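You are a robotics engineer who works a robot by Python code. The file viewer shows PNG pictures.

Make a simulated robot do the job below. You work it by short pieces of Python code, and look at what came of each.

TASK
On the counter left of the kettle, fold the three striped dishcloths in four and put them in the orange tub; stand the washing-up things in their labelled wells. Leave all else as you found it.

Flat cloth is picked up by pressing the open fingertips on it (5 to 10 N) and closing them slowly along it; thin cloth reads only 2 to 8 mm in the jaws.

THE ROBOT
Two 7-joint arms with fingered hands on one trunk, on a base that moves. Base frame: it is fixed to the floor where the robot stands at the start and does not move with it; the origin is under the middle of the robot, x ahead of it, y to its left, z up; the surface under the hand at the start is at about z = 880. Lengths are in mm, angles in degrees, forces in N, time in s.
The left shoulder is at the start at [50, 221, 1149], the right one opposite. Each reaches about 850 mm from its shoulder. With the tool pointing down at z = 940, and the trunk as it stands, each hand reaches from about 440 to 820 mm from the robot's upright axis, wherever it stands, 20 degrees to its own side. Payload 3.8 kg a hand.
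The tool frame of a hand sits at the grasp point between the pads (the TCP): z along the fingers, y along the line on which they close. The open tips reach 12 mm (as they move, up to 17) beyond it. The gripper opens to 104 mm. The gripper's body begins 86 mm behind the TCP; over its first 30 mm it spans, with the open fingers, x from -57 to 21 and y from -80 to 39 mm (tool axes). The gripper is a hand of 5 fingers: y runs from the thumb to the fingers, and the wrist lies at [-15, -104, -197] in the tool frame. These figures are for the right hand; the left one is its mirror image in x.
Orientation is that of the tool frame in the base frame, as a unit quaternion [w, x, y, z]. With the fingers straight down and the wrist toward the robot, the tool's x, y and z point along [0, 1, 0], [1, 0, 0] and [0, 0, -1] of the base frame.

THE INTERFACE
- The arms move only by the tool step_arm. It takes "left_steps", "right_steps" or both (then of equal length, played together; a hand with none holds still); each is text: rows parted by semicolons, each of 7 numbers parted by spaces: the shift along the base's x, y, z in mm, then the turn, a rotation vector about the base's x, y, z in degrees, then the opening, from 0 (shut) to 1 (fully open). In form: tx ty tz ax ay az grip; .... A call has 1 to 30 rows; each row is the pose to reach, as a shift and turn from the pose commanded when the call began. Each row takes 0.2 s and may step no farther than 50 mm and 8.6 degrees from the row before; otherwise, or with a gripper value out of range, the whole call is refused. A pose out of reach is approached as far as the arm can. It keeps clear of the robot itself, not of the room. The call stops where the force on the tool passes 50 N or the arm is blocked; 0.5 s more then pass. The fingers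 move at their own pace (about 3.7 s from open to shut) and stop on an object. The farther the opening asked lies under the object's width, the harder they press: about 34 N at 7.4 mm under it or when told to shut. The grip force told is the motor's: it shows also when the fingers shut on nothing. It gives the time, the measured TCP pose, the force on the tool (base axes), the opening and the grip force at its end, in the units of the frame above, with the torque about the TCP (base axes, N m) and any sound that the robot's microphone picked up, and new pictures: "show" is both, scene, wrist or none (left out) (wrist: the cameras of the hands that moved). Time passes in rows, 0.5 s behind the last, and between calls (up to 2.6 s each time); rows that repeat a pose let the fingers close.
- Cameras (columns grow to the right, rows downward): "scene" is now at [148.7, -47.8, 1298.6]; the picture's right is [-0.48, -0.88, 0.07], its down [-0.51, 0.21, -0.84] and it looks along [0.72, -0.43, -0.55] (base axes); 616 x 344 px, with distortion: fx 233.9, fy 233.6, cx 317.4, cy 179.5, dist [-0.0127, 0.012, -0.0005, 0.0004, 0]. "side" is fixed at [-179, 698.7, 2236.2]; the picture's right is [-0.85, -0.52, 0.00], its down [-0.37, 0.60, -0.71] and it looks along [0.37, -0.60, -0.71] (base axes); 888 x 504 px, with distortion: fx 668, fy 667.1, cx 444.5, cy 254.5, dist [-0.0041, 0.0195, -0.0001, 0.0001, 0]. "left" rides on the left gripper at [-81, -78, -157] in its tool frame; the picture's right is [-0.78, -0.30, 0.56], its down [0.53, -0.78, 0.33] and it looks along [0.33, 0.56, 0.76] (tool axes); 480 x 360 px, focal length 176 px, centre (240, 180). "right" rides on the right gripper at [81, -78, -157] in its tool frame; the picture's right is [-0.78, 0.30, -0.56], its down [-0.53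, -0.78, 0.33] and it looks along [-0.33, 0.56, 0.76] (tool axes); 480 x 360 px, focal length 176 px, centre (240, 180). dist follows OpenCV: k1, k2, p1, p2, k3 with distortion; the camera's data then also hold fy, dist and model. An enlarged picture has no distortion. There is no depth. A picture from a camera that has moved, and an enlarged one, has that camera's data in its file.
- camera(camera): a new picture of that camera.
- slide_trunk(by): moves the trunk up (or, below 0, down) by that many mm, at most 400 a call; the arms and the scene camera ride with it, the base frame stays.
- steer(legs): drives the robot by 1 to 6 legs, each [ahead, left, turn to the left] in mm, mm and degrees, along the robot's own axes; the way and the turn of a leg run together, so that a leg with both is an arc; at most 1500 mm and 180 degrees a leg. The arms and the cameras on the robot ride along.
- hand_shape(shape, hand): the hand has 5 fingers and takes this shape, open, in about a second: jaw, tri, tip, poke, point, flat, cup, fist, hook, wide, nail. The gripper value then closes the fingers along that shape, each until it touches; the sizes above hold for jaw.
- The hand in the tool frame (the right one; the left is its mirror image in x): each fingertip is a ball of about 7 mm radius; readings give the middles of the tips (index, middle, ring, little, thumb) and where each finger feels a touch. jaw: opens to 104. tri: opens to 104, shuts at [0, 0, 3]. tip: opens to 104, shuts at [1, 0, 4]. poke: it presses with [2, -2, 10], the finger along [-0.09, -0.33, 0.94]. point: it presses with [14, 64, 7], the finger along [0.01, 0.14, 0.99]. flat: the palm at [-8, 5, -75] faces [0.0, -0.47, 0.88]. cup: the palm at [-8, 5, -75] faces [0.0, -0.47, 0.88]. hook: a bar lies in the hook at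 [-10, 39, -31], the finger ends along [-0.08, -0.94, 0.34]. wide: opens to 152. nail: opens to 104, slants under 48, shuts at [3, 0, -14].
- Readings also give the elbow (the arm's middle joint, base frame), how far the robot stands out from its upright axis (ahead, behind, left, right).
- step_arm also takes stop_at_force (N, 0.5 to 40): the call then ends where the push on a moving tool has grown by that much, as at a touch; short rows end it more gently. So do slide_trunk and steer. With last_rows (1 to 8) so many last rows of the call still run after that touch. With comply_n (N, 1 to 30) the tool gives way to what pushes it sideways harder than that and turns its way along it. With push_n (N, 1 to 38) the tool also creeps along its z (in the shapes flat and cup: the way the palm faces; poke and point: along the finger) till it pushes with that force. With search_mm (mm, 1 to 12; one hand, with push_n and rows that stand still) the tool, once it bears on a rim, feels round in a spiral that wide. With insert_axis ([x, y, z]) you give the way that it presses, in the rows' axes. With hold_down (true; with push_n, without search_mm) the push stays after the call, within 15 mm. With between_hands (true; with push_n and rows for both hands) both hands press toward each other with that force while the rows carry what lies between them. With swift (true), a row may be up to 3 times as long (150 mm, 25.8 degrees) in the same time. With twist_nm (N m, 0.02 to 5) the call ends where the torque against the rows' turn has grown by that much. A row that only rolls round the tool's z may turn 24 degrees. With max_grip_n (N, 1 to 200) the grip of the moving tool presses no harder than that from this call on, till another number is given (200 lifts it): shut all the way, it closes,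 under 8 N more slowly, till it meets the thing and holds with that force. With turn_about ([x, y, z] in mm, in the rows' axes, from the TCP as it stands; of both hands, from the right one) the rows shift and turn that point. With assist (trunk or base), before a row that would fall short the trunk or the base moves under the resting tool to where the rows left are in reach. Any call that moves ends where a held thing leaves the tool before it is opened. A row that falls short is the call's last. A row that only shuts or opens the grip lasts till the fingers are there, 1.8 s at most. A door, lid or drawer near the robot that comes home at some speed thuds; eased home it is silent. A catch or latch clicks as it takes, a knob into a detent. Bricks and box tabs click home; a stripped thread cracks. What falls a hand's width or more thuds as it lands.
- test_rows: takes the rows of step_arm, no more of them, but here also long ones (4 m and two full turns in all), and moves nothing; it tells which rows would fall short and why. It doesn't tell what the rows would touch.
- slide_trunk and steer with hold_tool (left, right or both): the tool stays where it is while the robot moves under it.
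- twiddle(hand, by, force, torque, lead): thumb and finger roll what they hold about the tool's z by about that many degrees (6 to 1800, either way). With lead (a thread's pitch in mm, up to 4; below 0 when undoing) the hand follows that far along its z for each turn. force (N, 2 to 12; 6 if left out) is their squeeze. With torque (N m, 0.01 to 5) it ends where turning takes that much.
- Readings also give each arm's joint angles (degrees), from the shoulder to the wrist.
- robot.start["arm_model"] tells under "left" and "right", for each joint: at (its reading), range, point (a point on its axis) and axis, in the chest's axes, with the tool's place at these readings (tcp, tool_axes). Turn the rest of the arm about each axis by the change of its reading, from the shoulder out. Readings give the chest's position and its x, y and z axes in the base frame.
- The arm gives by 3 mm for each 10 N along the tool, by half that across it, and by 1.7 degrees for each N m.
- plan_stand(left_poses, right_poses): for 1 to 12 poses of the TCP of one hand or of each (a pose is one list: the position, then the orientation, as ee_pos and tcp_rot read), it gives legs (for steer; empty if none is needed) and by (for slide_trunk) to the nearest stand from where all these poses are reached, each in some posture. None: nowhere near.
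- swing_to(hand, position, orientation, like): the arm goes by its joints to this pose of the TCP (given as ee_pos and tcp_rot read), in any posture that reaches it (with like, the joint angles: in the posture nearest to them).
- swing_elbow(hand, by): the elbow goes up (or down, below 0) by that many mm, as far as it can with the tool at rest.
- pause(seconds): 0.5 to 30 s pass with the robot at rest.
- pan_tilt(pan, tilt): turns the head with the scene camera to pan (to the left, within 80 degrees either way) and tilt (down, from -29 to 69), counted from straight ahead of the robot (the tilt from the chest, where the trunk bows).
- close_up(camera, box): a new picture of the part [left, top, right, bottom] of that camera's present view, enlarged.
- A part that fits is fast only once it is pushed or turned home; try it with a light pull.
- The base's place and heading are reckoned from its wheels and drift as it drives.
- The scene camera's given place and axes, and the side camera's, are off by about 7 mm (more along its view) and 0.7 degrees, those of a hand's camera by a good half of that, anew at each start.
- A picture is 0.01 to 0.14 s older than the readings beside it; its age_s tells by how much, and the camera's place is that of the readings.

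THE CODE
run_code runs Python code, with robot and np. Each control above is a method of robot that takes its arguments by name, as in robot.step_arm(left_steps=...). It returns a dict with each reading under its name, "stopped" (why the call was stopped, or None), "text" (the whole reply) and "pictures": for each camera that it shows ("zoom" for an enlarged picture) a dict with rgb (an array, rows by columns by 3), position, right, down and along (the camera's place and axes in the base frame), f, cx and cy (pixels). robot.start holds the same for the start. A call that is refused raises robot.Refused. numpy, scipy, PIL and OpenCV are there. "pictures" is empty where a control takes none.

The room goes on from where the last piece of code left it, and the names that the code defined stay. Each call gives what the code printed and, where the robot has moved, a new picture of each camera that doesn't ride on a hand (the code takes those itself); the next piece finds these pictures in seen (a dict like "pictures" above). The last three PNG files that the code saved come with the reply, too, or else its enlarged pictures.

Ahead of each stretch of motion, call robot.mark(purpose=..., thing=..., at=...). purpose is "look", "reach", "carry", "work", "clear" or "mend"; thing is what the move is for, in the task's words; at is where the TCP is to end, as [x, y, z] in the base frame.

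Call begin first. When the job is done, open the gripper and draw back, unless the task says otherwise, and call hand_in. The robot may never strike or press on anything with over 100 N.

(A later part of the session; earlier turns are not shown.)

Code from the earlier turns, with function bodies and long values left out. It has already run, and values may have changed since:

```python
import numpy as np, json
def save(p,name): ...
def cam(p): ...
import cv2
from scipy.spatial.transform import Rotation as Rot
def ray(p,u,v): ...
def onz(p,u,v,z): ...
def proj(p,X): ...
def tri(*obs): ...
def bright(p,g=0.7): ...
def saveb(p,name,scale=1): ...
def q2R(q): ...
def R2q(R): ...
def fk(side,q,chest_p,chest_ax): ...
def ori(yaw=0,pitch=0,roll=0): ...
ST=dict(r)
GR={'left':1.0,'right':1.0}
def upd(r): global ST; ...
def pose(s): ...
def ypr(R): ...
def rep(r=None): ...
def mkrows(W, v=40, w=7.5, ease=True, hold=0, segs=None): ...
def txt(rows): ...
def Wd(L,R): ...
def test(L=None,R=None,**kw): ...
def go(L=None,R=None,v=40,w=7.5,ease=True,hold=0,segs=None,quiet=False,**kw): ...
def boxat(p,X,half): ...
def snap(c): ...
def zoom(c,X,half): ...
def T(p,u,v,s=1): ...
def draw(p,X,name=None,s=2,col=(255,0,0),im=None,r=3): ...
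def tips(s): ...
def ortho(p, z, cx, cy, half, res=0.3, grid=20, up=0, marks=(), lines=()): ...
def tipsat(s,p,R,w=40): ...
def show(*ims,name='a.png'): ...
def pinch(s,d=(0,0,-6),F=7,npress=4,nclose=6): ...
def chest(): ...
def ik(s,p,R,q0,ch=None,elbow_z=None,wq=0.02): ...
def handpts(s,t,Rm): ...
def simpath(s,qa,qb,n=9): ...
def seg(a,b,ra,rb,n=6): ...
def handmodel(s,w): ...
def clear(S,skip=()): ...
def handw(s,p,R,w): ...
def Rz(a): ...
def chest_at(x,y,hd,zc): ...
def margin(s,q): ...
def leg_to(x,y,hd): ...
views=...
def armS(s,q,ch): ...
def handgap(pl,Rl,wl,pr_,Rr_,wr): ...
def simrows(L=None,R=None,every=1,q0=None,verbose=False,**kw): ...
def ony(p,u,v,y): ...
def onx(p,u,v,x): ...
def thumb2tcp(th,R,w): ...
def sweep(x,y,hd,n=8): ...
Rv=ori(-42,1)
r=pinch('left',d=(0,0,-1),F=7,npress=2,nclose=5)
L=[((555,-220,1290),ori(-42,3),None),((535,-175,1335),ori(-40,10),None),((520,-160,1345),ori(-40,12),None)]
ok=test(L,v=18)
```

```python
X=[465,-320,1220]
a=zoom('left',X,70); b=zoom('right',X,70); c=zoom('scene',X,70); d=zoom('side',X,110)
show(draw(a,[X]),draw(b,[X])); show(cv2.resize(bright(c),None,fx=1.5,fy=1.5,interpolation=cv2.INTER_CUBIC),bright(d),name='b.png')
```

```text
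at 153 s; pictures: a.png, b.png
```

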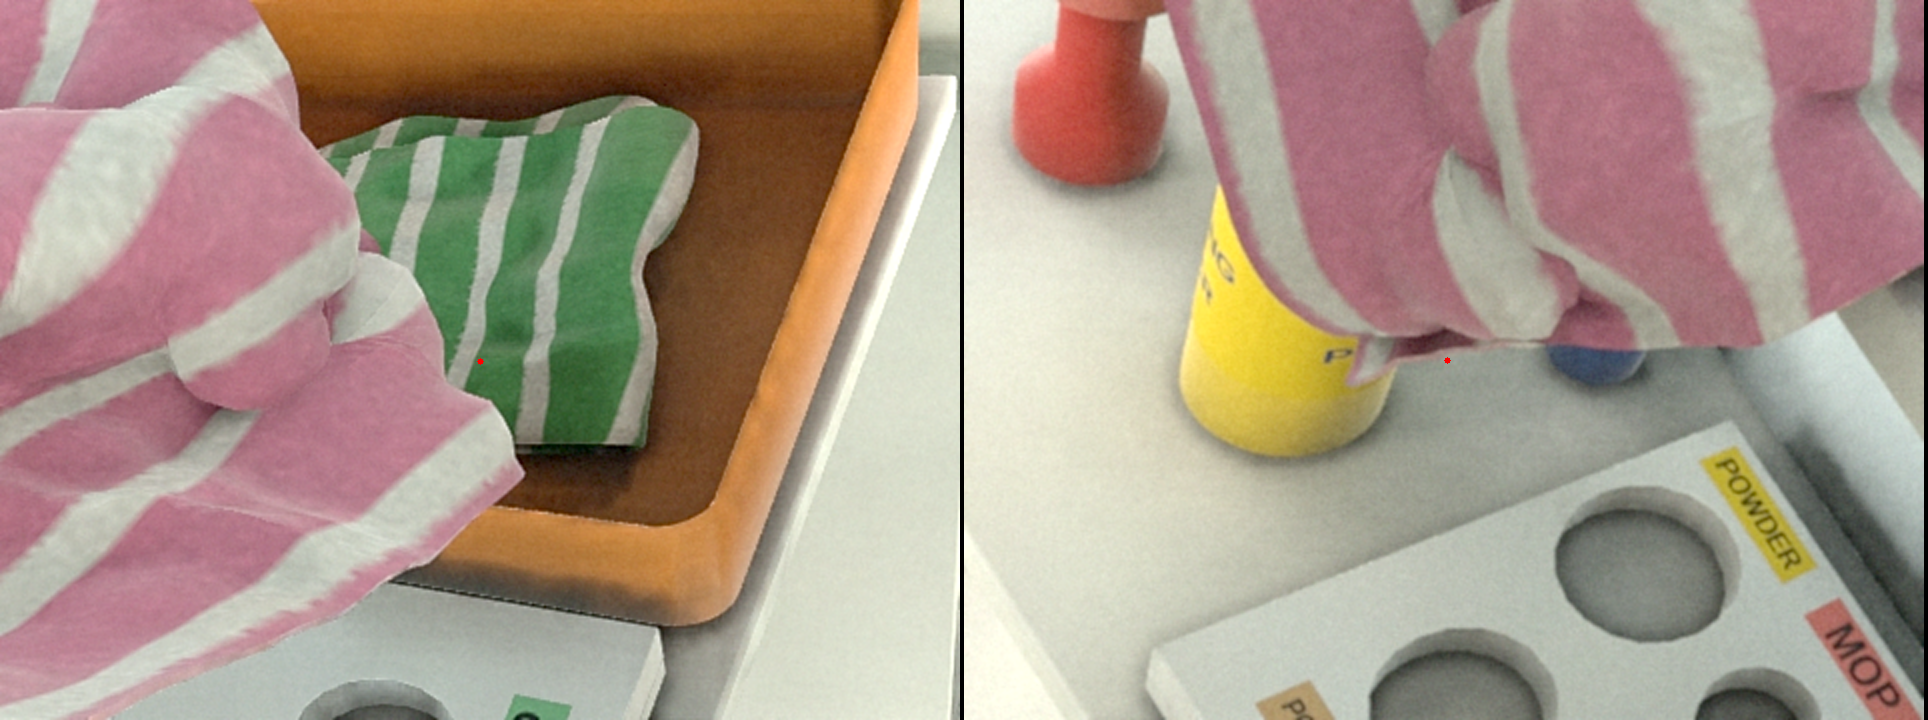

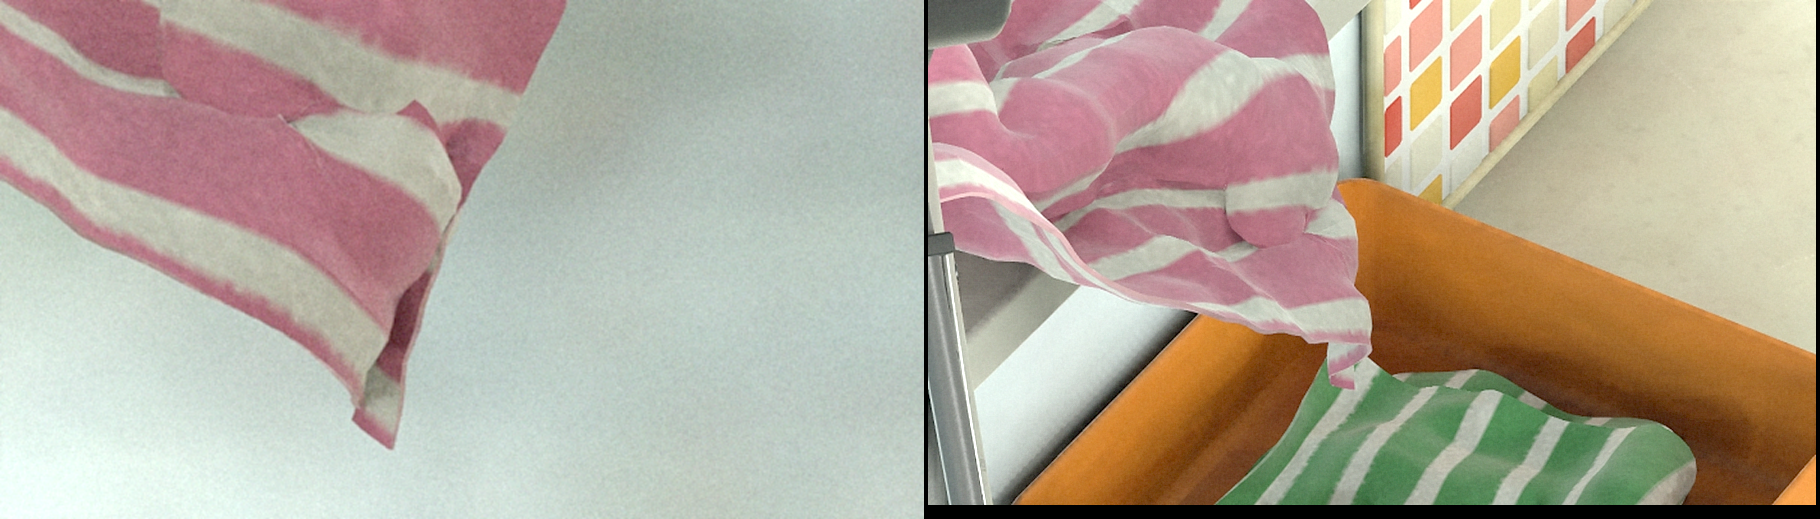

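```python
print('tip',tri(T(b,388,384,2),T(c,393,447,1.5),T(d,425,388)),tri(T(b,388,384,2),T(d,425,388)),tri(T(b,388,384,2),T(c,393,447,1.5)))
print('kink',tri(T(a,523,473,2),T(b,408,335,2)),tri(T(a,523,473,2),T(c,362,395,1.5)),tri(T(a,523,473,2),T(d,443,352)))
X=[462,-313,1200]
a=zoom('left',X,40); b=zoom('right',X,40); c=zoom('scene',X,40); d=zoom('side',X,60)
show(draw(a,[X]),draw(b,[X])); show(draw(c,[X],s=1.5),draw(d,[X],s=1),name='b.png')
```

```text
tip (array([ 462.8, -305.5, 1189.7]), [1.1, 1.4, 1.6]) (array([ 463. , -306.1, 1188.2]), [0.9, 0.9]) (array([ 463.7, -305.6, 1190. ]), [0.9, 0.9])
kink (array([ 459.7, -308.6, 1210. ]), [2.3, 2.3]) (array([ 456.1, -304.9, 1207.8]), [4.0, 4.0]) (array([ 463.3, -318.4, 1190.5]), [1.0, 1.0])
at 153 s; pictures: a.png, b.png
```

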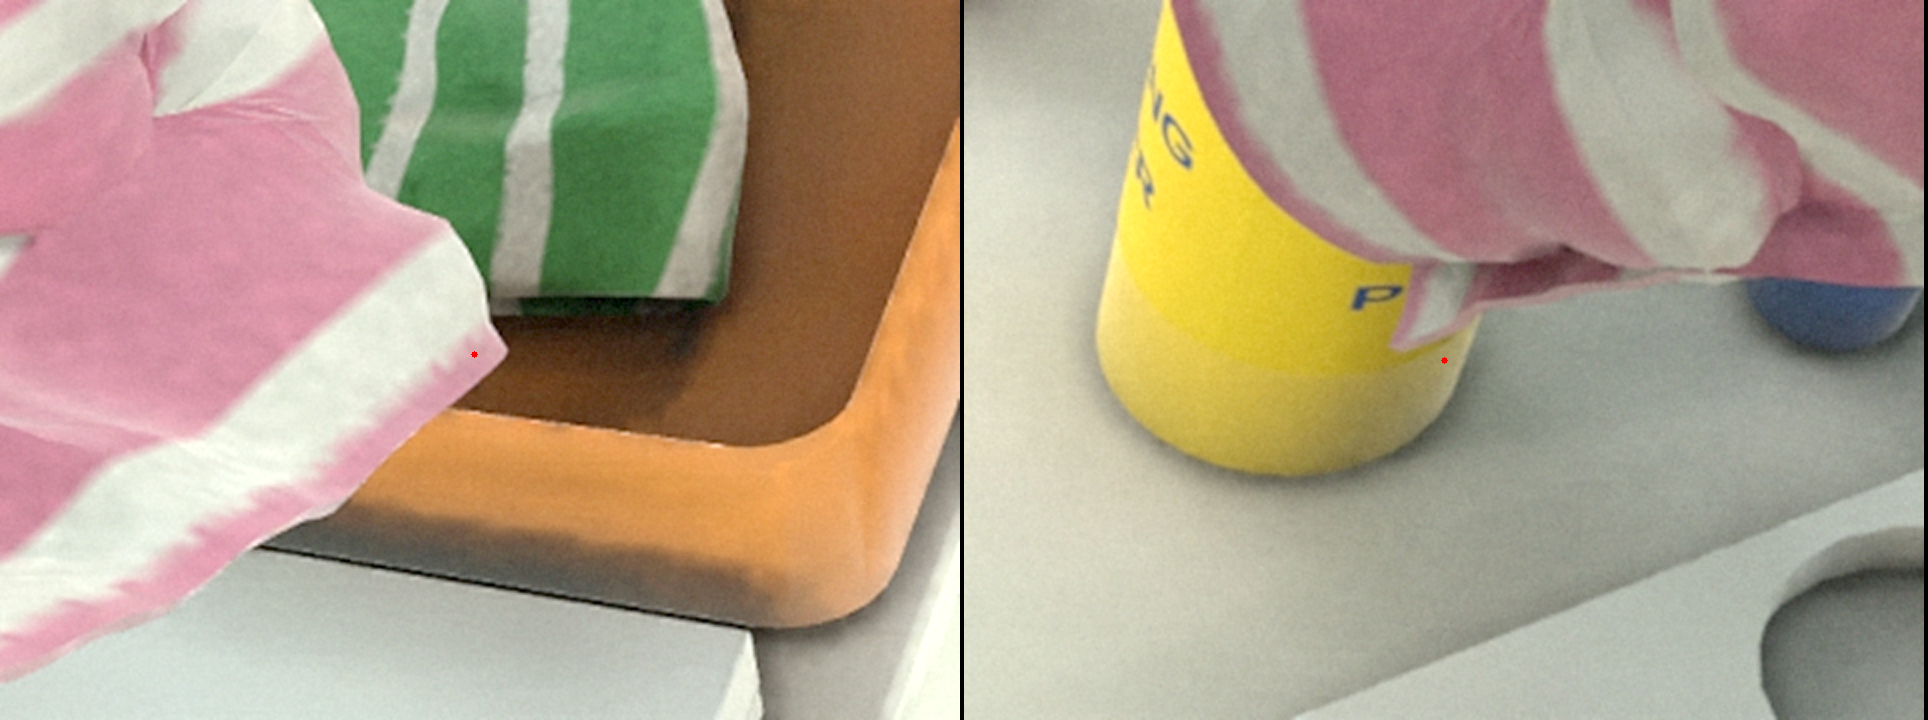

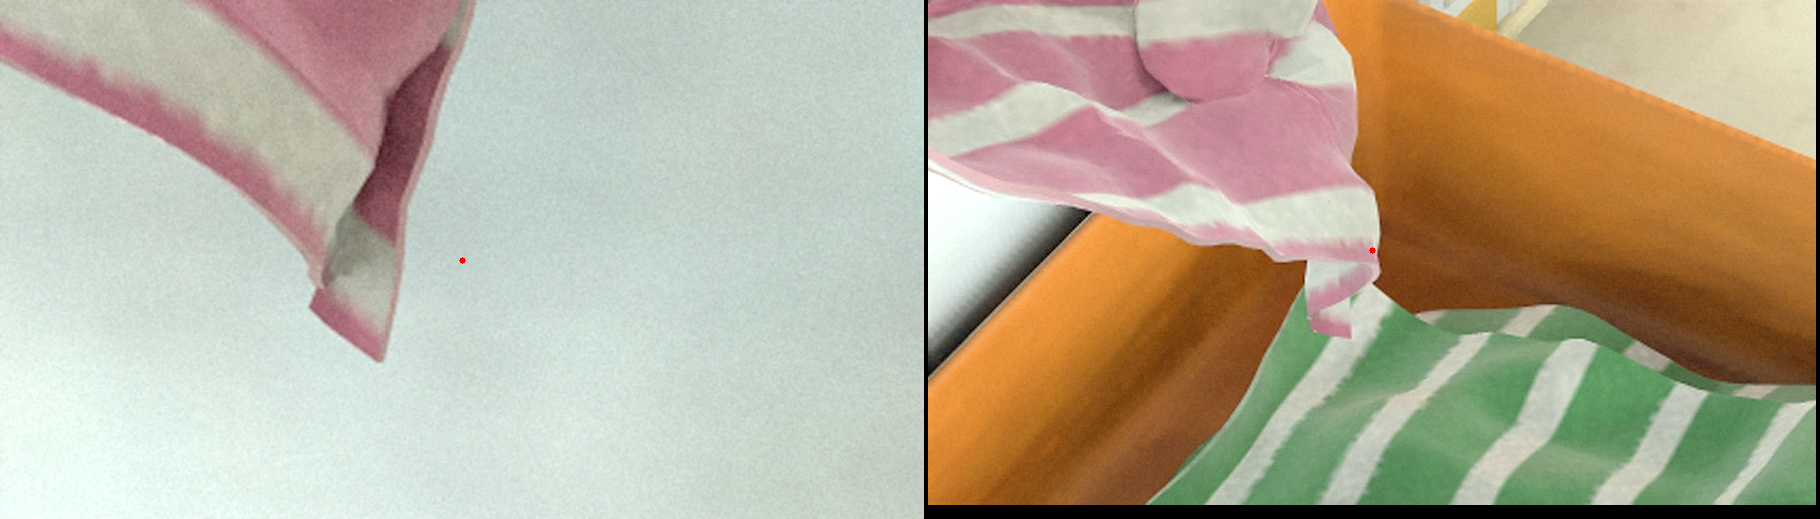

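```python
X=[465,-320,1220]
a=zoom('left',X,70); b=zoom('right',X,70); c=zoom('scene',X,70); d=zoom('side',X,110)
for nm,ub,uc in [('tip',(388,384),(393,447)),('s1',(421,368),(402,385)),('s2',(556,346),(440,255)),('s3',(691,346),(515,110))]:
    print(nm,tri(T(b,*ub,2),T(c,*uc,1.5)))
# front edge: intersect curves
def curvetri(pa,ca,pb,cb):
    out=[]
    cb=np.array(cb,float); t=np.linspace(0,len(cb)-1,200); cbi=np.c_[np.interp(t,range(len(cb)),cb[:,0]),np.interp(t,range(len(cb)),cb[:,1])]
    for u in ca:
        best=min((tri((pa,*u),(pb,*v)) for v in cbi),key=lambda r:r[1][0]) if False else None
        es=[]
        o1,d1=ray(pa,*u)
        for v in cbi:
            o2,d2=ray(pb,*v); n=np.cross(d1,d2); es.append(abs((o2-o1)@n)/np.linalg.norm(n))
        v=cbi[int(np.argmin(es))]; out.append(tri((pa,*u),(pb,*v)))
    return out
cb=np.array([(396,338),(330,306),(290,250),(260,190),(230,110),(205,10)])/2
cc=np.array([(358,395),(330,370),(270,325),(180,280),(80,235),(5,185)])/1.5
for r_ in curvetri(b,cb,c,cc): print(r_)
```

```text
tip (array([ 463.7, -305.6, 1190. ]), [0.9, 0.9])
s1 (array([ 465.4, -308.7, 1199.7]), [1.0, 1.0])
s2 (array([ 477.8, -318. , 1214.4]), [1.1, 1.1])
s3 (array([ 485.8, -332.8, 1233.3]), [0.7, 0.7])
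(array([ 465.3, -302.1, 1198.8]), [1.4, 1.4])
(array([ 456.4, -299.4, 1207.3]), [0.0, 0.0])
(array([ 452.8, -293.8, 1216.6]), [0.0, 0.0])
(array([ 451.3, -287.5, 1223.8]), [0.0, 0.0])
(array([ 451.2, -278.6, 1230.9]), [0.1, 0.1])
(array([ 452.8, -267.4, 1238. ]), [0.1, 0.1])
at 153 s; pictures: 524_zoom.png, 526_zoom.png, 528_zoom.png
```

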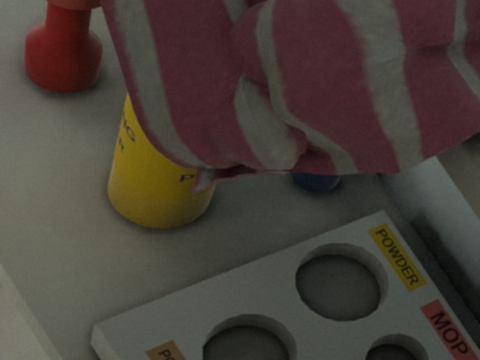

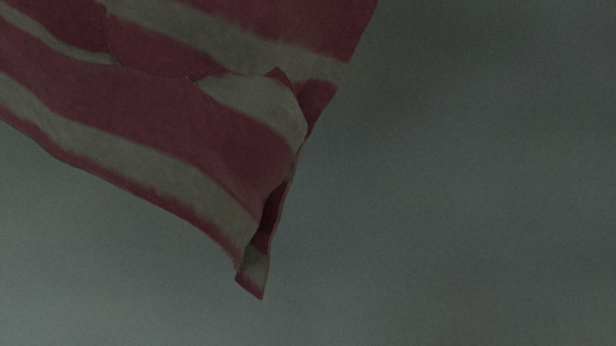

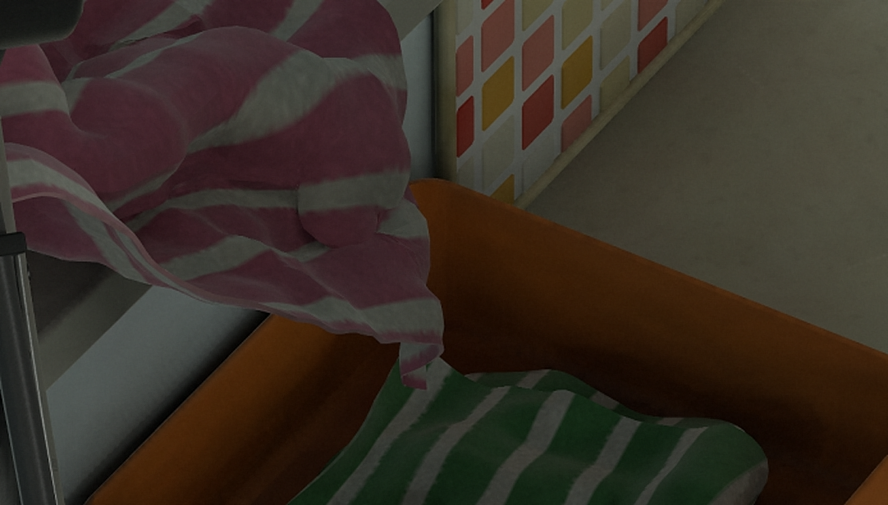

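```python
print([(j['range']) for j in robot.start['arm_model']['right']['joints']] if 'joints' in robot.start['arm_model']['right'] else robot.start['arm_model']['right'].keys())
n_=np.array([-0.85,-0.48,0.19]); bis=np.array([0.17,0.1,0.98]); P=np.array([467,-303,1215.])
ch=chest(); q0=np.array(ST['right_joint angles']); out=[]
for yaw in (20,35,50,65,80):
  for pitch in (80,95,110,125):
    for roll in (-20,0,20,40,60):
        R=ori(yaw,pitch)*Rz(roll); y=R.apply([0,1,0]); z=R.apply([0,0,1])
        if y@n_<0.45: continue
        p0,R0_=pose('right'); q=q0.copy(); mm=999
        for t in np.linspace(0,1,9)[1:]:
            Ri=Rot.from_rotvec((R*R0_.inv()).as_rotvec()*t)*R0_; q,e=ik('right',p0+(P-p0)*t+np.array([-60,0,0])*np.sin(np.pi*t),Ri,q,ch); mm=min(mm,margin('right',q))
        cl=min(v[0] for v in clear(handw('right',P,R,60)).values()); ca=min(v[0] for v in clear(armS('right',q,ch)).values())
        out.append((round(y@n_,2),round(z@bis,2),yaw,pitch,roll,round(e),round(mm),cl,ca,q.round(0).tolist(),round(np.degrees((R*R0_.inv()).magnitude()))))
for o in sorted(out,reverse=True): 
    if o[5]<3: print(o)
```

```text
dict_keys(['at', 'range', 'point', 'axis', 'slides', 'tcp', 'tool_axes'])
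(np.float64(0.76), np.float64(0.71), 50, 125, -20, 0, 6, 35, 56, [66.0, 27.0, -99.0, 70.0, -118.0, -97.0, 163.0], 119)
(np.float64(0.74), np.float64(0.67), 80, 125, -20, 0, 6, 10, 44, [65.0, 15.0, -95.0, 46.0, 56.0, 109.0, 23.0], 126)
(np.float64(0.72), np.float64(0.72), 20, 125, 20, 0, 2, 31, 114, [58.0, 20.0, -95.0, 80.0, -96.0, -104.0, 155.0], 117)
(np.float64(0.71), np.float64(0.72), 35, 125, 0, 0, 2, 32, 93, [65.0, 25.0, -103.0, 78.0, -103.0, -100.0, 158.0], 115)
(np.float64(0.71), np.float64(0.72), 20, 125, 0, 0, 2, 41, 104, [60.0, 24.0, -97.0, 80.0, -104.0, -99.0, 141.0], 115)
(np.float64(0.7), np.float64(0.72), 35, 125, -20, 0, 2, 44, 76, [68.0, 28.0, -105.0, 78.0, -111.0, -96.0, 144.0], 117)
(np.float64(0.65), np.float64(0.72), 20, 125, 40, 0, 2, 25, 136, [57.0, 17.0, -93.0, 82.0, -87.0, -106.0, 169.0], 121)
(np.float64(0.64), np.float64(0.72), 35, 125, 20, 1, 2, 21, 110, [66.0, 22.0, -105.0, 81.0, -90.0, -105.0, 170.0], 116)
(np.float64(0.62), np.float64(0.49), 65, 110, -20, 0, 11, 18, 80, [78.0, 32.0, -113.0, 75.0, 64.0, 91.0, 0.0], 109)
(np.float64(0.62), np.float64(0.46), 80, 110, -20, 0, 15, 8, 74, [76.0, 25.0, -110.0, 60.0, 59.0, 100.0, 19.0], 115)
(np.float64(0.61), np.float64(0.72), 20, 125, -20, 0, 2, 47, 99, [63.0, 29.0, -98.0, 83.0, -111.0, -91.0, 126.0], 116)
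(np.float64(0.58), np.float64(0.51), 50, 110, -20, 0, 6, 28, 97, [65.0, 39.0, -95.0, 86.0, -121.0, -77.0, 165.0], 105)
(np.float64(0.53), np.float64(0.52), 20, 110, 20, 0, 2, 25, 170, [59.0, 29.0, -95.0, 97.0, -87.0, -93.0, 145.0], 103)
(np.float64(0.51), np.float64(0.67), 80, 125, 0, 0, 11, -4, 42, [67.0, 19.0, -103.0, 58.0, 69.0, 104.0, 33.0], 122)
(np.float64(0.51), np.float64(0.52), 35, 110, 0, 0, 2, 25, 130, [66.0, 36.0, -102.0, 95.0, -98.0, -84.0, 152.0], 100)
(np.float64(0.51), np.float64(0.52), 35, 110, -20, 0, 2, 35, 121, [70.0, 39.0, -104.0, 94.0, -106.0, -79.0, 142.0], 102)
(np.float64(0.51), np.float64(0.52), 20, 110, 0, 0, 2, 33, 157, [62.0, 33.0, -98.0, 97.0, -94.0, -87.0, 134.0], 100)
(np.float64(0.49), np.float64(0.52), 20, 110, 40, 0, 2, 22, 190, [56.0, 25.0, -91.0, 98.0, -79.0, -97.0, 157.0], 108)
(np.float64(0.49), np.float64(0.51), 50, 110, 0, 1, 2, 14, 105, [83.0, 32.0, -123.0, 90.0, -92.0, -94.0, 170.0], 102)
(np.float64(0.49), np.float64(0.21), 80, 95, -20, 0, 2, 6, 92, [39.0, 19.0, -31.0, 70.0, 162.0, -75.0, -120.0], 104)
(np.float64(0.45), np.float64(0.49), 65, 110, 0, 0, 11, 2, 82, [79.0, 32.0, -117.0, 81.0, 77.0, 92.0, 10.0], 104)
at 153 s; pictures: none, as the robot has not moved
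```

```python
for yaw,pitch,roll in [(45,95,-15),(55,95,-20),(60,90,-25),(55,80,-22),(60,100,-20)]:
    Rg=ori(yaw,pitch)*Rz(roll)
    Rw=[((450,-425,1320),ori(36,32)*Rz(-3),0.55),((425,-385,1255),ori(yaw-3,68)*Rz(roll*0.6),0.68),(thumb2tcp((455,-326,1177),Rg,70),Rg,0.68)]
    print(yaw,pitch,roll,Rw[-1][0].round(0),Rg.apply([0,1,0]).round(2))
    test(None,Rw); simrows(None,Rw,every=3,verbose=True)
```

```text
45 95 -15 [ 442. -324. 1218.] [-0.2  0.1  1. ]
13 rows: every row is in reach
0 [ 479. -447. 1346.] [ 131.   57. -104.  102.  103.  -57.   16.] [ 122. -739. 1416.] 0
3 [ 449. -423. 1318.] [ 126.   73. -106.  123.   88.  -31.   19.] [  73. -781. 1360.] 0
6 [ 429. -401. 1277.] [ 139.   79. -139.  133.  121.   11.  -32.] [  44. -792. 1343.] 0
9 [ 428. -366. 1240.] [ 116.   64. -140.  125.   91.   53.  -20.] [ 117. -764. 1342.] 0
12 [ 442. -324. 1218.] [  97.   46. -132.  109.   86.   78.  -25.] [ 197. -705. 1305.] 0
12 [ 442. -324. 1218.] [  97.   46. -132.  109.   86.   78.  -25.] [ 197. -705. 1305.] 0
right arm [('ushelf', (171, 12)), ('tubF', (173, 12))] hand [('ushelf', (47, 12, 27)), ('wall', (148, 0, 30)), ('brk2', (172, 0, 27))] mrg 7 elb [ 197. -705. 1305.]
55 95 -20 [ 439. -324. 1216.] [-0.3  0.1  0.9]
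14 rows: every row is in reach
0 [ 479. -447. 1346.] [ 132.   57. -104.  102.  103.  -57.   16.] [ 122. -739. 1416.] 0
3 [ 449. -424. 1319.] [ 127.   73. -106.  122.   89.  -32.   19.] [  74. -780. 1362.] 0
6 [ 431. -405. 1284.] [ 80.  81. -74. 127. 131.  -8. -45.] [  50. -793. 1295.] 0
9 [ 425. -379. 1249.] [ 14.  50. -14. 121. 145. -26. -92.] [  48. -728. 1120.] 0
12 [ 436. -333. 1221.] [  12.   22.  -15.  105.  148.  -46. -122.] [  58. -614. 1040.] 0
13 [ 439. -324. 1216.] [  13.   19.  -15.  102.  149.  -50. -126.] [  63. -595. 1034.] 0
right arm [('counter', (111, 12)), ('ushelf', (139, 9))] hand [('ushelf', (49, 13, 27)), ('wall', (148, 0, 30)), ('tubF', (159, 13, 64))] mrg 15 elb [  63. -595. 1034.]
60 90 -25 [ 437. -320. 1216.] [-0.4  0.2  0.9]
14 rows: every row is in reach
0 [ 479. -446. 1346.] [ 132.   57. -104.  102.  103.  -57.   17.] [ 121. -739. 1416.] 0
3 [ 449. -424. 1319.] [ 127.   73. -106.  122.   89.  -32.   18.] [  74. -780. 1362.] 0
6 [ 432. -407. 1288.] [ 84.  80. -77. 125. 138. -12. -51.] [  53. -793. 1299.] 0
9 [ 425. -385. 1255.] [  26.   61.  -25.  117.  162.  -29. -102.] [  64. -759. 1175.] 0
12 [ 435. -331. 1221.] [  22.   36.  -26.  103.  161.  -46. -127.] [  88. -672. 1084.] 0
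13 [ 437. -320. 1216.] [  22.   32.  -26.  100.  161.  -49. -131.] [  93. -654. 1074.] 0
right arm [('ushelf', (113, 12)), ('counter', (138, 13))] hand [('ushelf', (50, 13, 27)), ('wall', (148, 0, 30)), ('tubF', (167, 13, 64))] mrg 2 elb [  93. -654. 1074.]
55 80 -22 [ 444. -314. 1217.] [-0.2  0.3  0.9]
13 rows: every row is in reach
0 [ 479. -447. 1347.] [ 132.   57. -104.  102.  103.  -57.   16.] [ 122. -738. 1416.] 0
3 [ 450. -425. 1321.] [ 127.   72. -105.  121.   90.  -34.   19.] [  76. -778. 1365.] 0
6 [ 433. -409. 1291.] [103.  81. -95. 128. 114.  -7. -23.] [  47. -794. 1314.] 0
9 [ 425. -386. 1256.] [ 105.   76. -117.  122.   56.   30.   18.] [  72. -787. 1313.] 0
12 [ 444. -314. 1217.] [  89.   57. -111.  108.   61.   48.   -3.] [ 159. -740. 1285.] 0
12 [ 444. -314. 1217.] [  89.   57. -111.  108.   61.   48.   -3.] [ 159. -740. 1285.] 0
right arm [('ushelf', (115, 12)), ('brk2', (187, 12))] hand [('ushelf', (38, 12, 27)), ('wall', (148, 0, 30)), ('brk2', (172, 0, 27))] mrg 16 elb [ 159. -740. 1285.]
60 100 -20 [ 437. -328. 1216.] [-0.4  0.   0.9]
15 rows: every row is in reach
0 [ 479. -446. 1346.] [ 132.   57. -104.  102.  103.  -57.   16.] [ 121. -739. 1416.] 0
3 [ 449. -424. 1319.] [ 127.   73. -106.  122.   89.  -32.   18.] [  74. -780. 1362.] 0
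6 [ 432. -405. 1286.] [ 81.  80. -74. 125. 140. -12. -53.] [  55. -792. 1296.] 0
9 [ 425. -383. 1253.] [ 22.  58. -22. 118. 159. -28. -99.] [  61. -752. 1160.] 0
12 [ 431. -347. 1226.] [  16.   33.  -20.  105.  162.  -46. -125.] [  68. -658. 1066.] 0
14 [ 437. -328. 1216.] [  17.   22.  -21.   95.  162.  -57. -134.] [  82. -612. 1047.] 0
right arm [('counter', (119, 14)), ('ushelf', (124, 9))] hand [('ushelf', (50, 14, 27)), ('tubF', (134, 14, 64)), ('tubL', (143, 14, 64))] mrg 2 elb [  82. -612. 1047.]
at 153 s; pictures: scene, side
```

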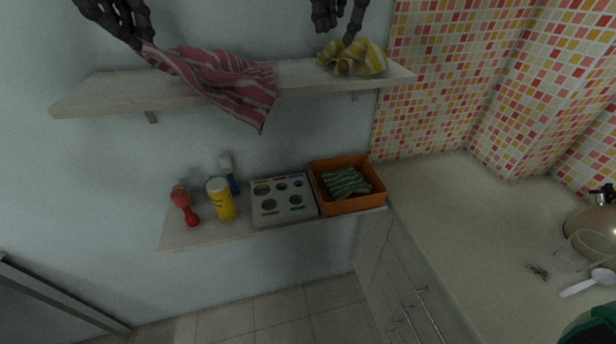

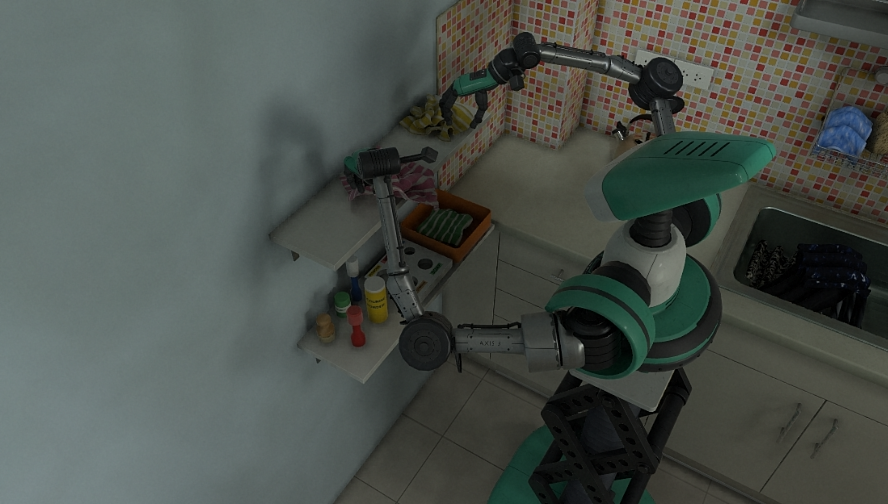

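```python
Rg=ori(48,88)*Rz(-18)
Rw=[((468,-385,1340),ori(28,26),0.55),((440,-338,1295),ori(30,50)*Rz(-3),0.66),((428,-332,1240),ori(40,74)*Rz(-11),0.68),(thumb2tcp((453,-328,1177),Rg,70),Rg,0.68)]
print(Rw[-1][0].round(0),Rg.apply([0,1,0]).round(2))
test(None,Rw); simrows(None,Rw,every=2,verbose=True)
pl,Rl=pose('left')
for p,R,g in Rw: print(handgap(pl,Rl,7,np.array(p),R,g*104), tipsat('right',p,R,g*104).round(0).tolist())
```

```text
[ 442. -321. 1218.] [-0.2  0.2  0.9]
13 rows: every row is in reach
0 [ 481. -434. 1349.] [ 132.   54. -104.  102.  101.  -56.   21.] [ 127. -731. 1423.] 0
2 [ 467. -383. 1339.] [ 130.   58. -104.  117.   77.  -45.   45.] [ 121. -742. 1409.] 0
4 [ 448. -347. 1312.] [116.  63. -98. 132.  38. -40.  71.] [ 124. -756. 1364.] 0
6 [ 436. -336. 1281.] [ 95.  67. -93. 137.  -5. -35.  92.] [ 116. -768. 1310.] 0
8 [ 429. -334. 1251.] [ 80.  69. -93. 133. -58. -31. 126.] [ 106. -772. 1275.] 0
10 [ 432. -328. 1228.] [  79.   64. -102.  122.  -97.  -44.  154.] [ 128. -759. 1264.] 0
12 [ 442. -321. 1218.] [  79.   57. -105.  111. -110.  -54.  163.] [ 153. -740. 1255.] 0
12 [ 442. -321. 1218.] [  79.   57. -105.  111. -110.  -54.  163.] [ 153. -740. 1255.] 0
right arm [('ushelf', (152, 12)), ('tubF', (191, 12))] hand [('ushelf', (44, 12, 27)), ('wall', (146, 0, 30)), ('brk2', (181, 0, 27))] mrg 7 elb [ 153. -740. 1255.]
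(np.float64(174.0), (np.int64(3), np.int64(1))) [[495.0, -364.0, 1353.0], [503.0, -379.0, 1352.0], [510.0, -393.0, 1356.0], [514.0, -408.0, 1368.0], [441.0, -400.0, 1321.0]]
(np.float64(144.0), (np.int64(0), np.int64(0))) [[461.0, -316.0, 1325.0], [471.0, -330.0, 1325.0], [477.0, -345.0, 1329.0], [478.0, -362.0, 1339.0], [420.0, -352.0, 1261.0]]
(np.float64(165.0), (np.int64(0), np.int64(0))) [[430.0, -312.0, 1279.0], [442.0, -324.0, 1281.0], [450.0, -337.0, 1286.0], [451.0, -355.0, 1294.0], [427.0, -344.0, 1199.0]]
(np.float64(167.0), (np.int64(0), np.int64(9))) [[430.0, -305.0, 1256.0], [443.0, -315.0, 1262.0], [452.0, -328.0, 1268.0], [454.0, -346.0, 1275.0], [452.0, -329.0, 1177.0]]
at 153 s; pictures: scene, side
```

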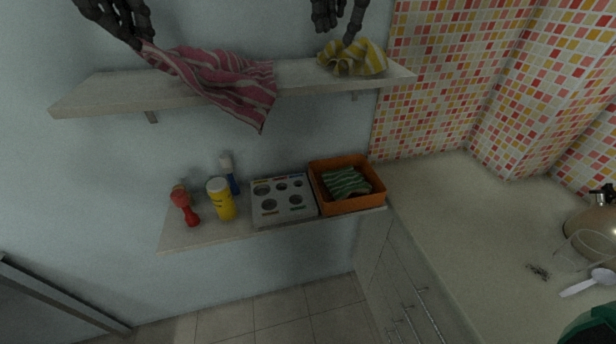

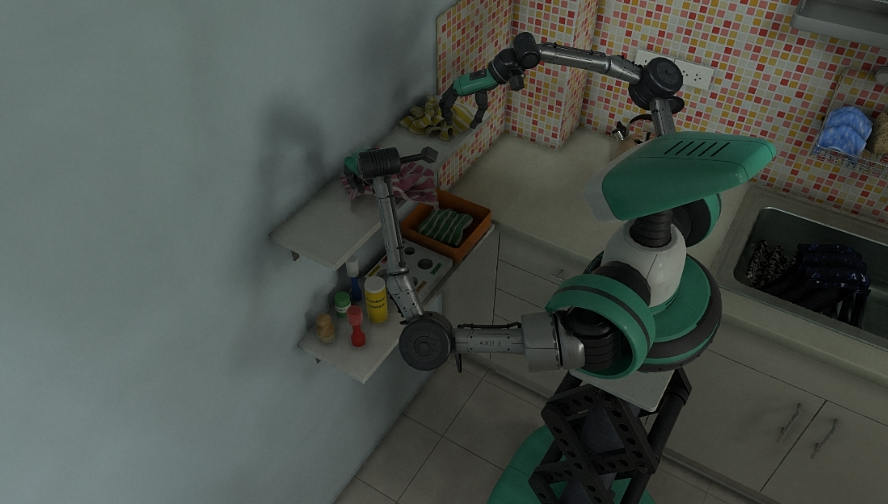

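```python
Rg=ori(52,88)*Rz(-20)
Rw=[((470,-388,1340),ori(38,24)*Rz(-4),0.55),((446,-342,1295),ori(48,48)*Rz(-11),0.66),((430,-334,1242),ori(52,74)*Rz(-17),0.68),(thumb2tcp((452,-329,1177),Rg,70),Rg,0.68)]
ok=test(None,Rw); res=simrows(None,Rw,every=2,verbose=True)
if ok and min(res['right'])>25:
    robot.mark(purpose='reach',thing='pink striped dishcloth',at=[float(x) for x in Rw[-1][0].round()])
    go(None,Rw)
    print(tips('right').round(0))
    views([462,-305,1215],90,130,70)
```

```text
13 rows: every row is in reach
0 [ 482. -436. 1349.] [ 131.   54. -103.  100.  104.  -57.   15.] [ 129. -731. 1421.] 0
2 [ 471. -390. 1341.] [ 127.   58. -102.  109.  101.  -43.   13.] [ 125. -743. 1403.] 0
4 [ 457. -358. 1321.] [ 121.   63. -102.  117.   98.  -24.    6.] [ 116. -758. 1374.] 0
6 [ 445. -341. 1293.] [101.  68. -93. 122. 107.  -8. -19.] [ 111. -770. 1323.] 0
8 [ 434. -337. 1263.] [ 104.   69. -111.  123.   68.   21.    8.] [ 107. -772. 1320.] 0
10 [ 431. -331. 1233.] [  91.   63. -111.  116.   67.   44.   -6.] [ 132. -759. 1290.] 0
12 [ 439. -322. 1217.] [  83.   56. -110.  108.   66.   57.  -11.] [ 159. -738. 1267.] 0
12 [ 439. -322. 1217.] [  83.   56. -110.  108.   66.   57.  -11.] [ 159. -738. 1267.] 0
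right arm [('ushelf', (133, 8)), ('tubF', (185, 12))] hand [('ushelf', (47, 12, 27)), ('wall', (143, 0, 30)), ('brk2', (180, 0, 27))] mrg 21 elb [ 159. -738. 1267.]
  | right joints allow a turn about the tool's z of: [110.0, -300.0]
L [ 520.2 -159.2 1340.3] ypr [-40.1  11.4   0.1] F [-0.1, -0.2, -0.1] w 6.7 gf 14.2 elb [239.0, 77.0, 1274.0] q [79, 33, -34, 89, 71, -90, 2]
R [ 439.4 -320.9 1217. ] ypr [136.6  69.8 -84.4] F [2.1, 1.1, 2.0] w 69.4 gf 0.0 elb [57.0, -616.0, 1040.0] q [12, 23, -16, 108, 143, -41, -120]
t 157.1 base [-34.4, -290.4, -0.6] trunk [-373.0, 84.0] chest [-57.6, -287.3, 1302.2]
[[ 426. -304. 1254.]
 [ 440. -315. 1260.]
 [ 449. -327. 1267.]
 [ 452. -345. 1273.]
 [ 452. -328. 1176.]]
at 157 s; pictures: scene, side, a.png, b.png
```

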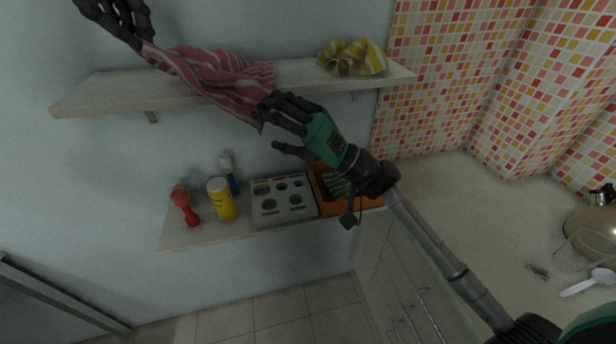

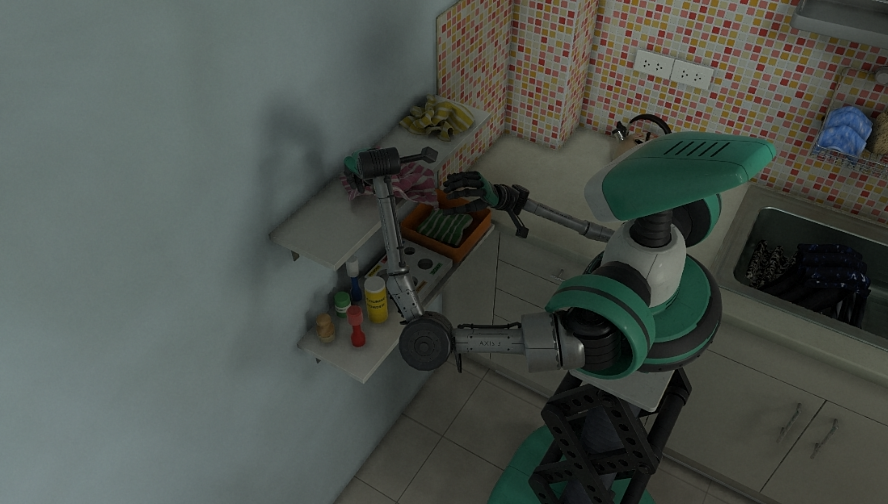

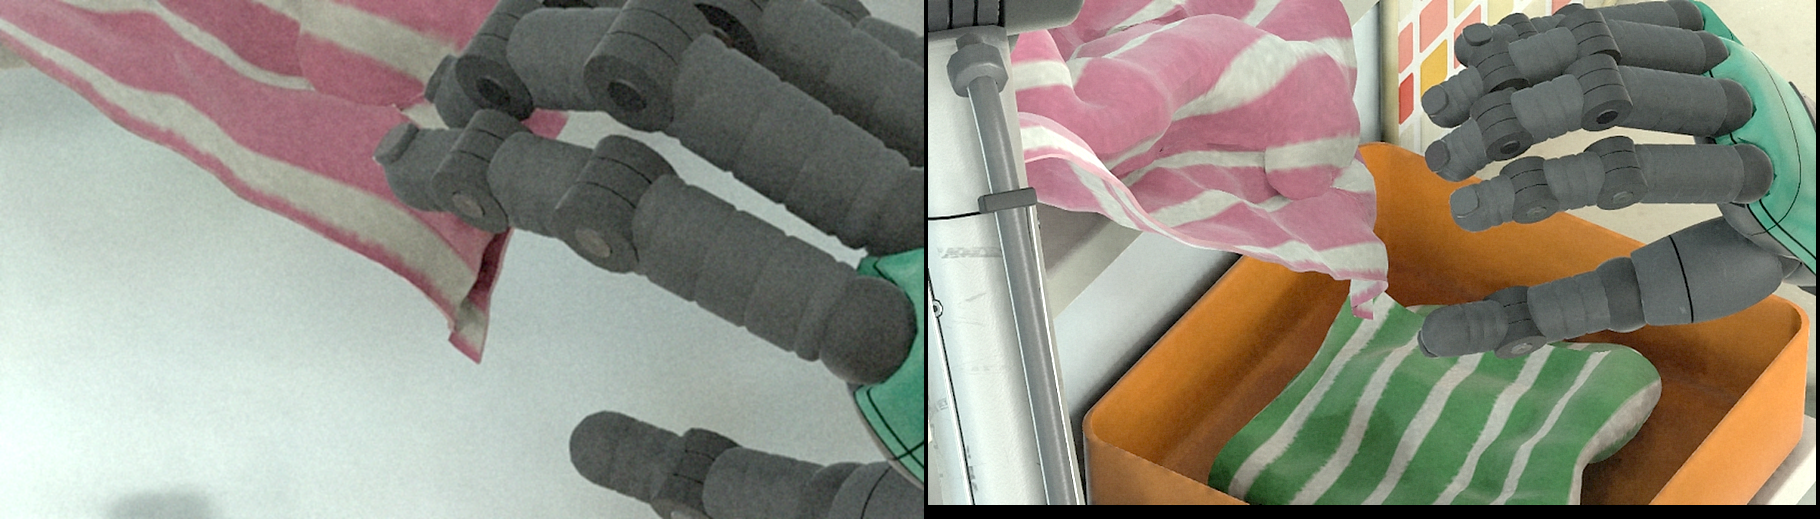

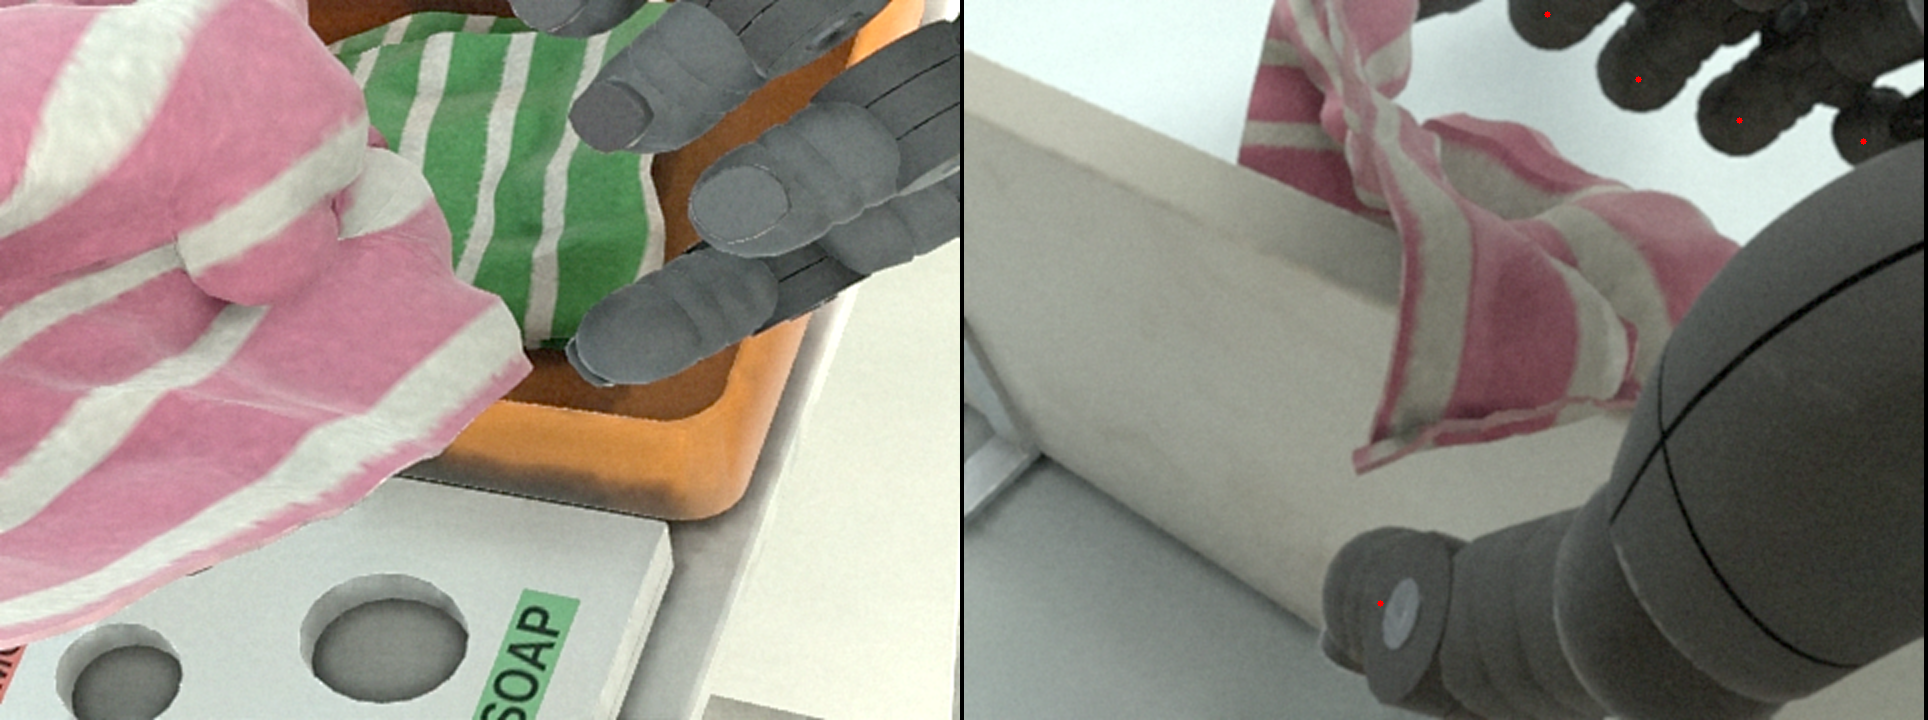

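```python
th=tips('right')[4]
t2=tri(T(c,607,447,1.5),T(d,517,330))[0]; t3=tri(T(c,607,447,1.5),T(a,612,345,2))[0]
print(th,t2,t3)
tip=tri(T(c,481,361,1.5),T(d,446,317))[0]; print('tip rel',tip,tip-t2+th)
print(tri(T(b,393,470,2),T(d,446,317)),tri(T(b,393,470,2),T(c,481,361,1.5)))
k=tri(T(c,455,320,1.5),T(a,531,370,2))[0]; print('kink',k,k-t3+th)
E=np.array([(464,-306,1190),(465,-309,1200),(478,-318,1214),(486,-333,1233),(456,-299,1207),(453,-294,1217),(451,-287,1224),(451,-279,1231)])
show(draw(b,E),draw(c,np.vstack([E,th]),s=1.5))
```

```text
[ 451.7 -328.1 1176.5] [ 449.4 -326.8 1174.6] [ 456.  -330.4 1173.8]
tip rel [ 460.4 -304.5 1191.7] [ 462.7 -305.8 1193.6]
(array([ 460.6, -306. , 1192. ]), [2.0, 2.0]) (array([ 461.1, -305.9, 1193.1]), [1.2, 1.2])
kink [ 456.1 -304.5 1208. ] [ 451.8 -302.2 1210.7]
at 157 s; pictures: a.png
```

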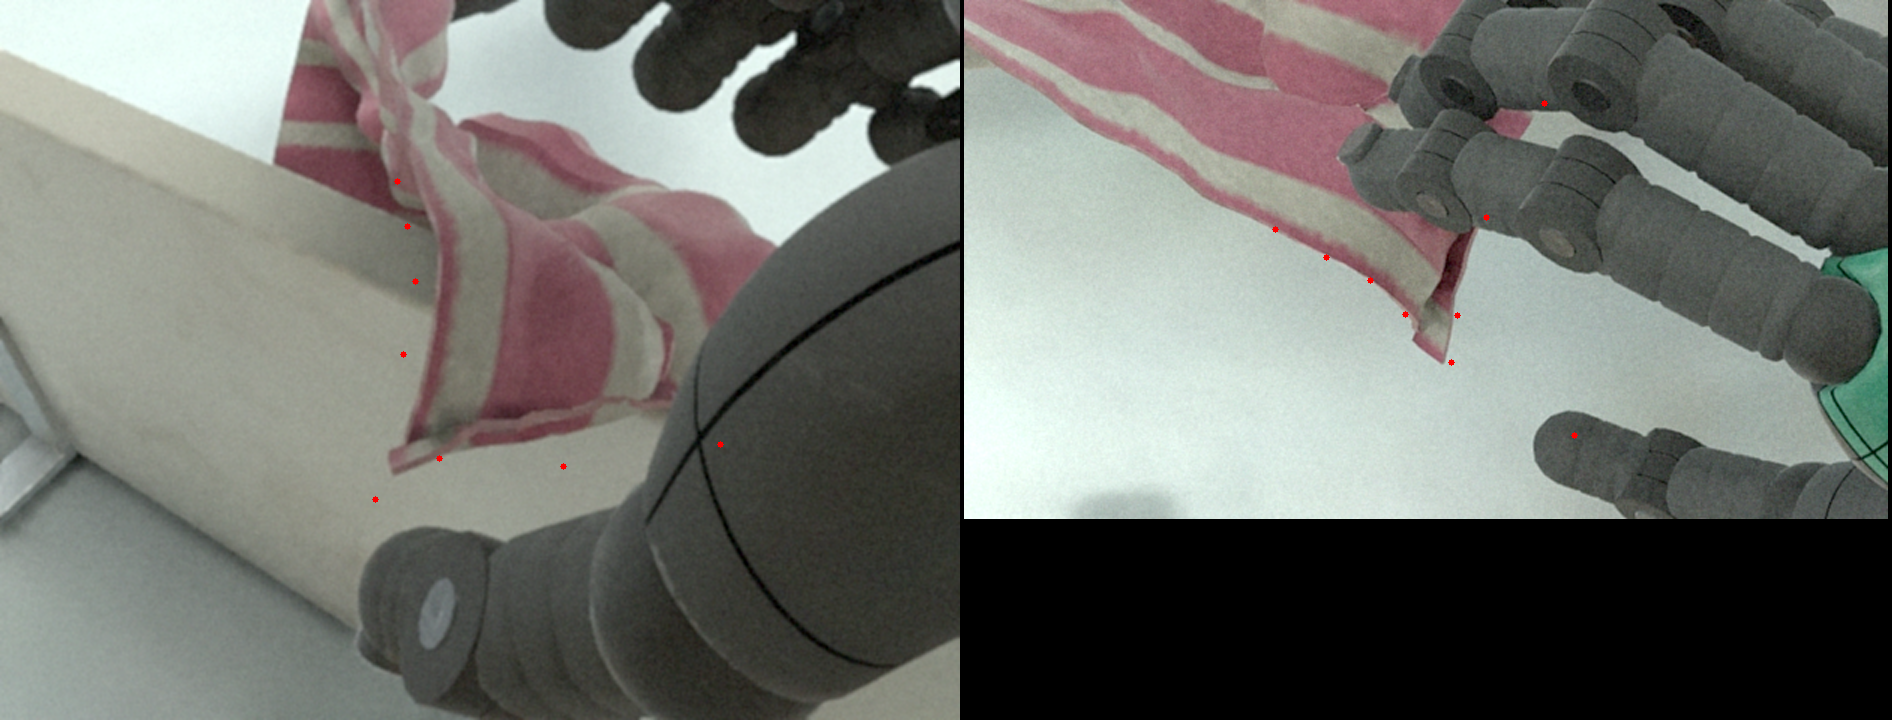

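```python
Rw=[(thumb2tcp(t,Rg,w),Rg,w/104) for t,w in [((472,-308,1178),69),((479,-299,1190),62),((470,-298,1205),46),((459,-299,1218),26)]]
ok=test(None,Rw,segs=[2,2,3,3],ease=False); res=simrows(None,Rw,segs=[2,2,3,3],ease=False)
if ok:
    robot.mark(purpose='reach',thing='pink striped dishcloth',at=[float(x) for x in Rw[-1][0].round()])
    go(None,Rw,segs=[2,2,3,3],ease=False,max_grip_n=14)
    print(tips('right').round(0))
    views([452,-303,1228],70,100,55)
```

```text
10 rows: every row is in reach
right arm [('ushelf', (112, 4)), ('counter', (114, 0))] hand [('ushelf', (22, 3, 18)), ('tubF', (178, 1, 64)), ('tubL', (181, 2, 64))] mrg 22 elb [  81. -608. 1045.]
  | right joints allow a turn about the tool's z of: [110.0, -300.0]
L [ 520.3 -158.6 1340.2] ypr [-40.1  11.4   0.1] F [0.0, -0.2, 0.0] w 6.7 gf 13.9 elb [239.1, 77.0, 1272.9] q [79, 33, -34, 89, 71, -90, 2]
R [ 451.  -297.6 1237.8] ypr [137.1  69.7 -84.5] F [2.0, 0.9, 1.9] w 25.6 gf 10.9 elb [81.0, -604.9, 1043.9] q [17, 21, -19, 107, 140, -37, -117]
t 159.6 base [-34.4, -290.4, -0.6] trunk [-373.0, 84.0] chest [-57.6, -287.3, 1302.2]
[[ 444. -290. 1248.]
 [ 456. -299. 1258.]
 [ 468. -310. 1262.]
 [ 472. -327. 1271.]
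 [ 453. -300. 1228.]]
at 160 s; pictures: scene, side, a.png, b.png
```

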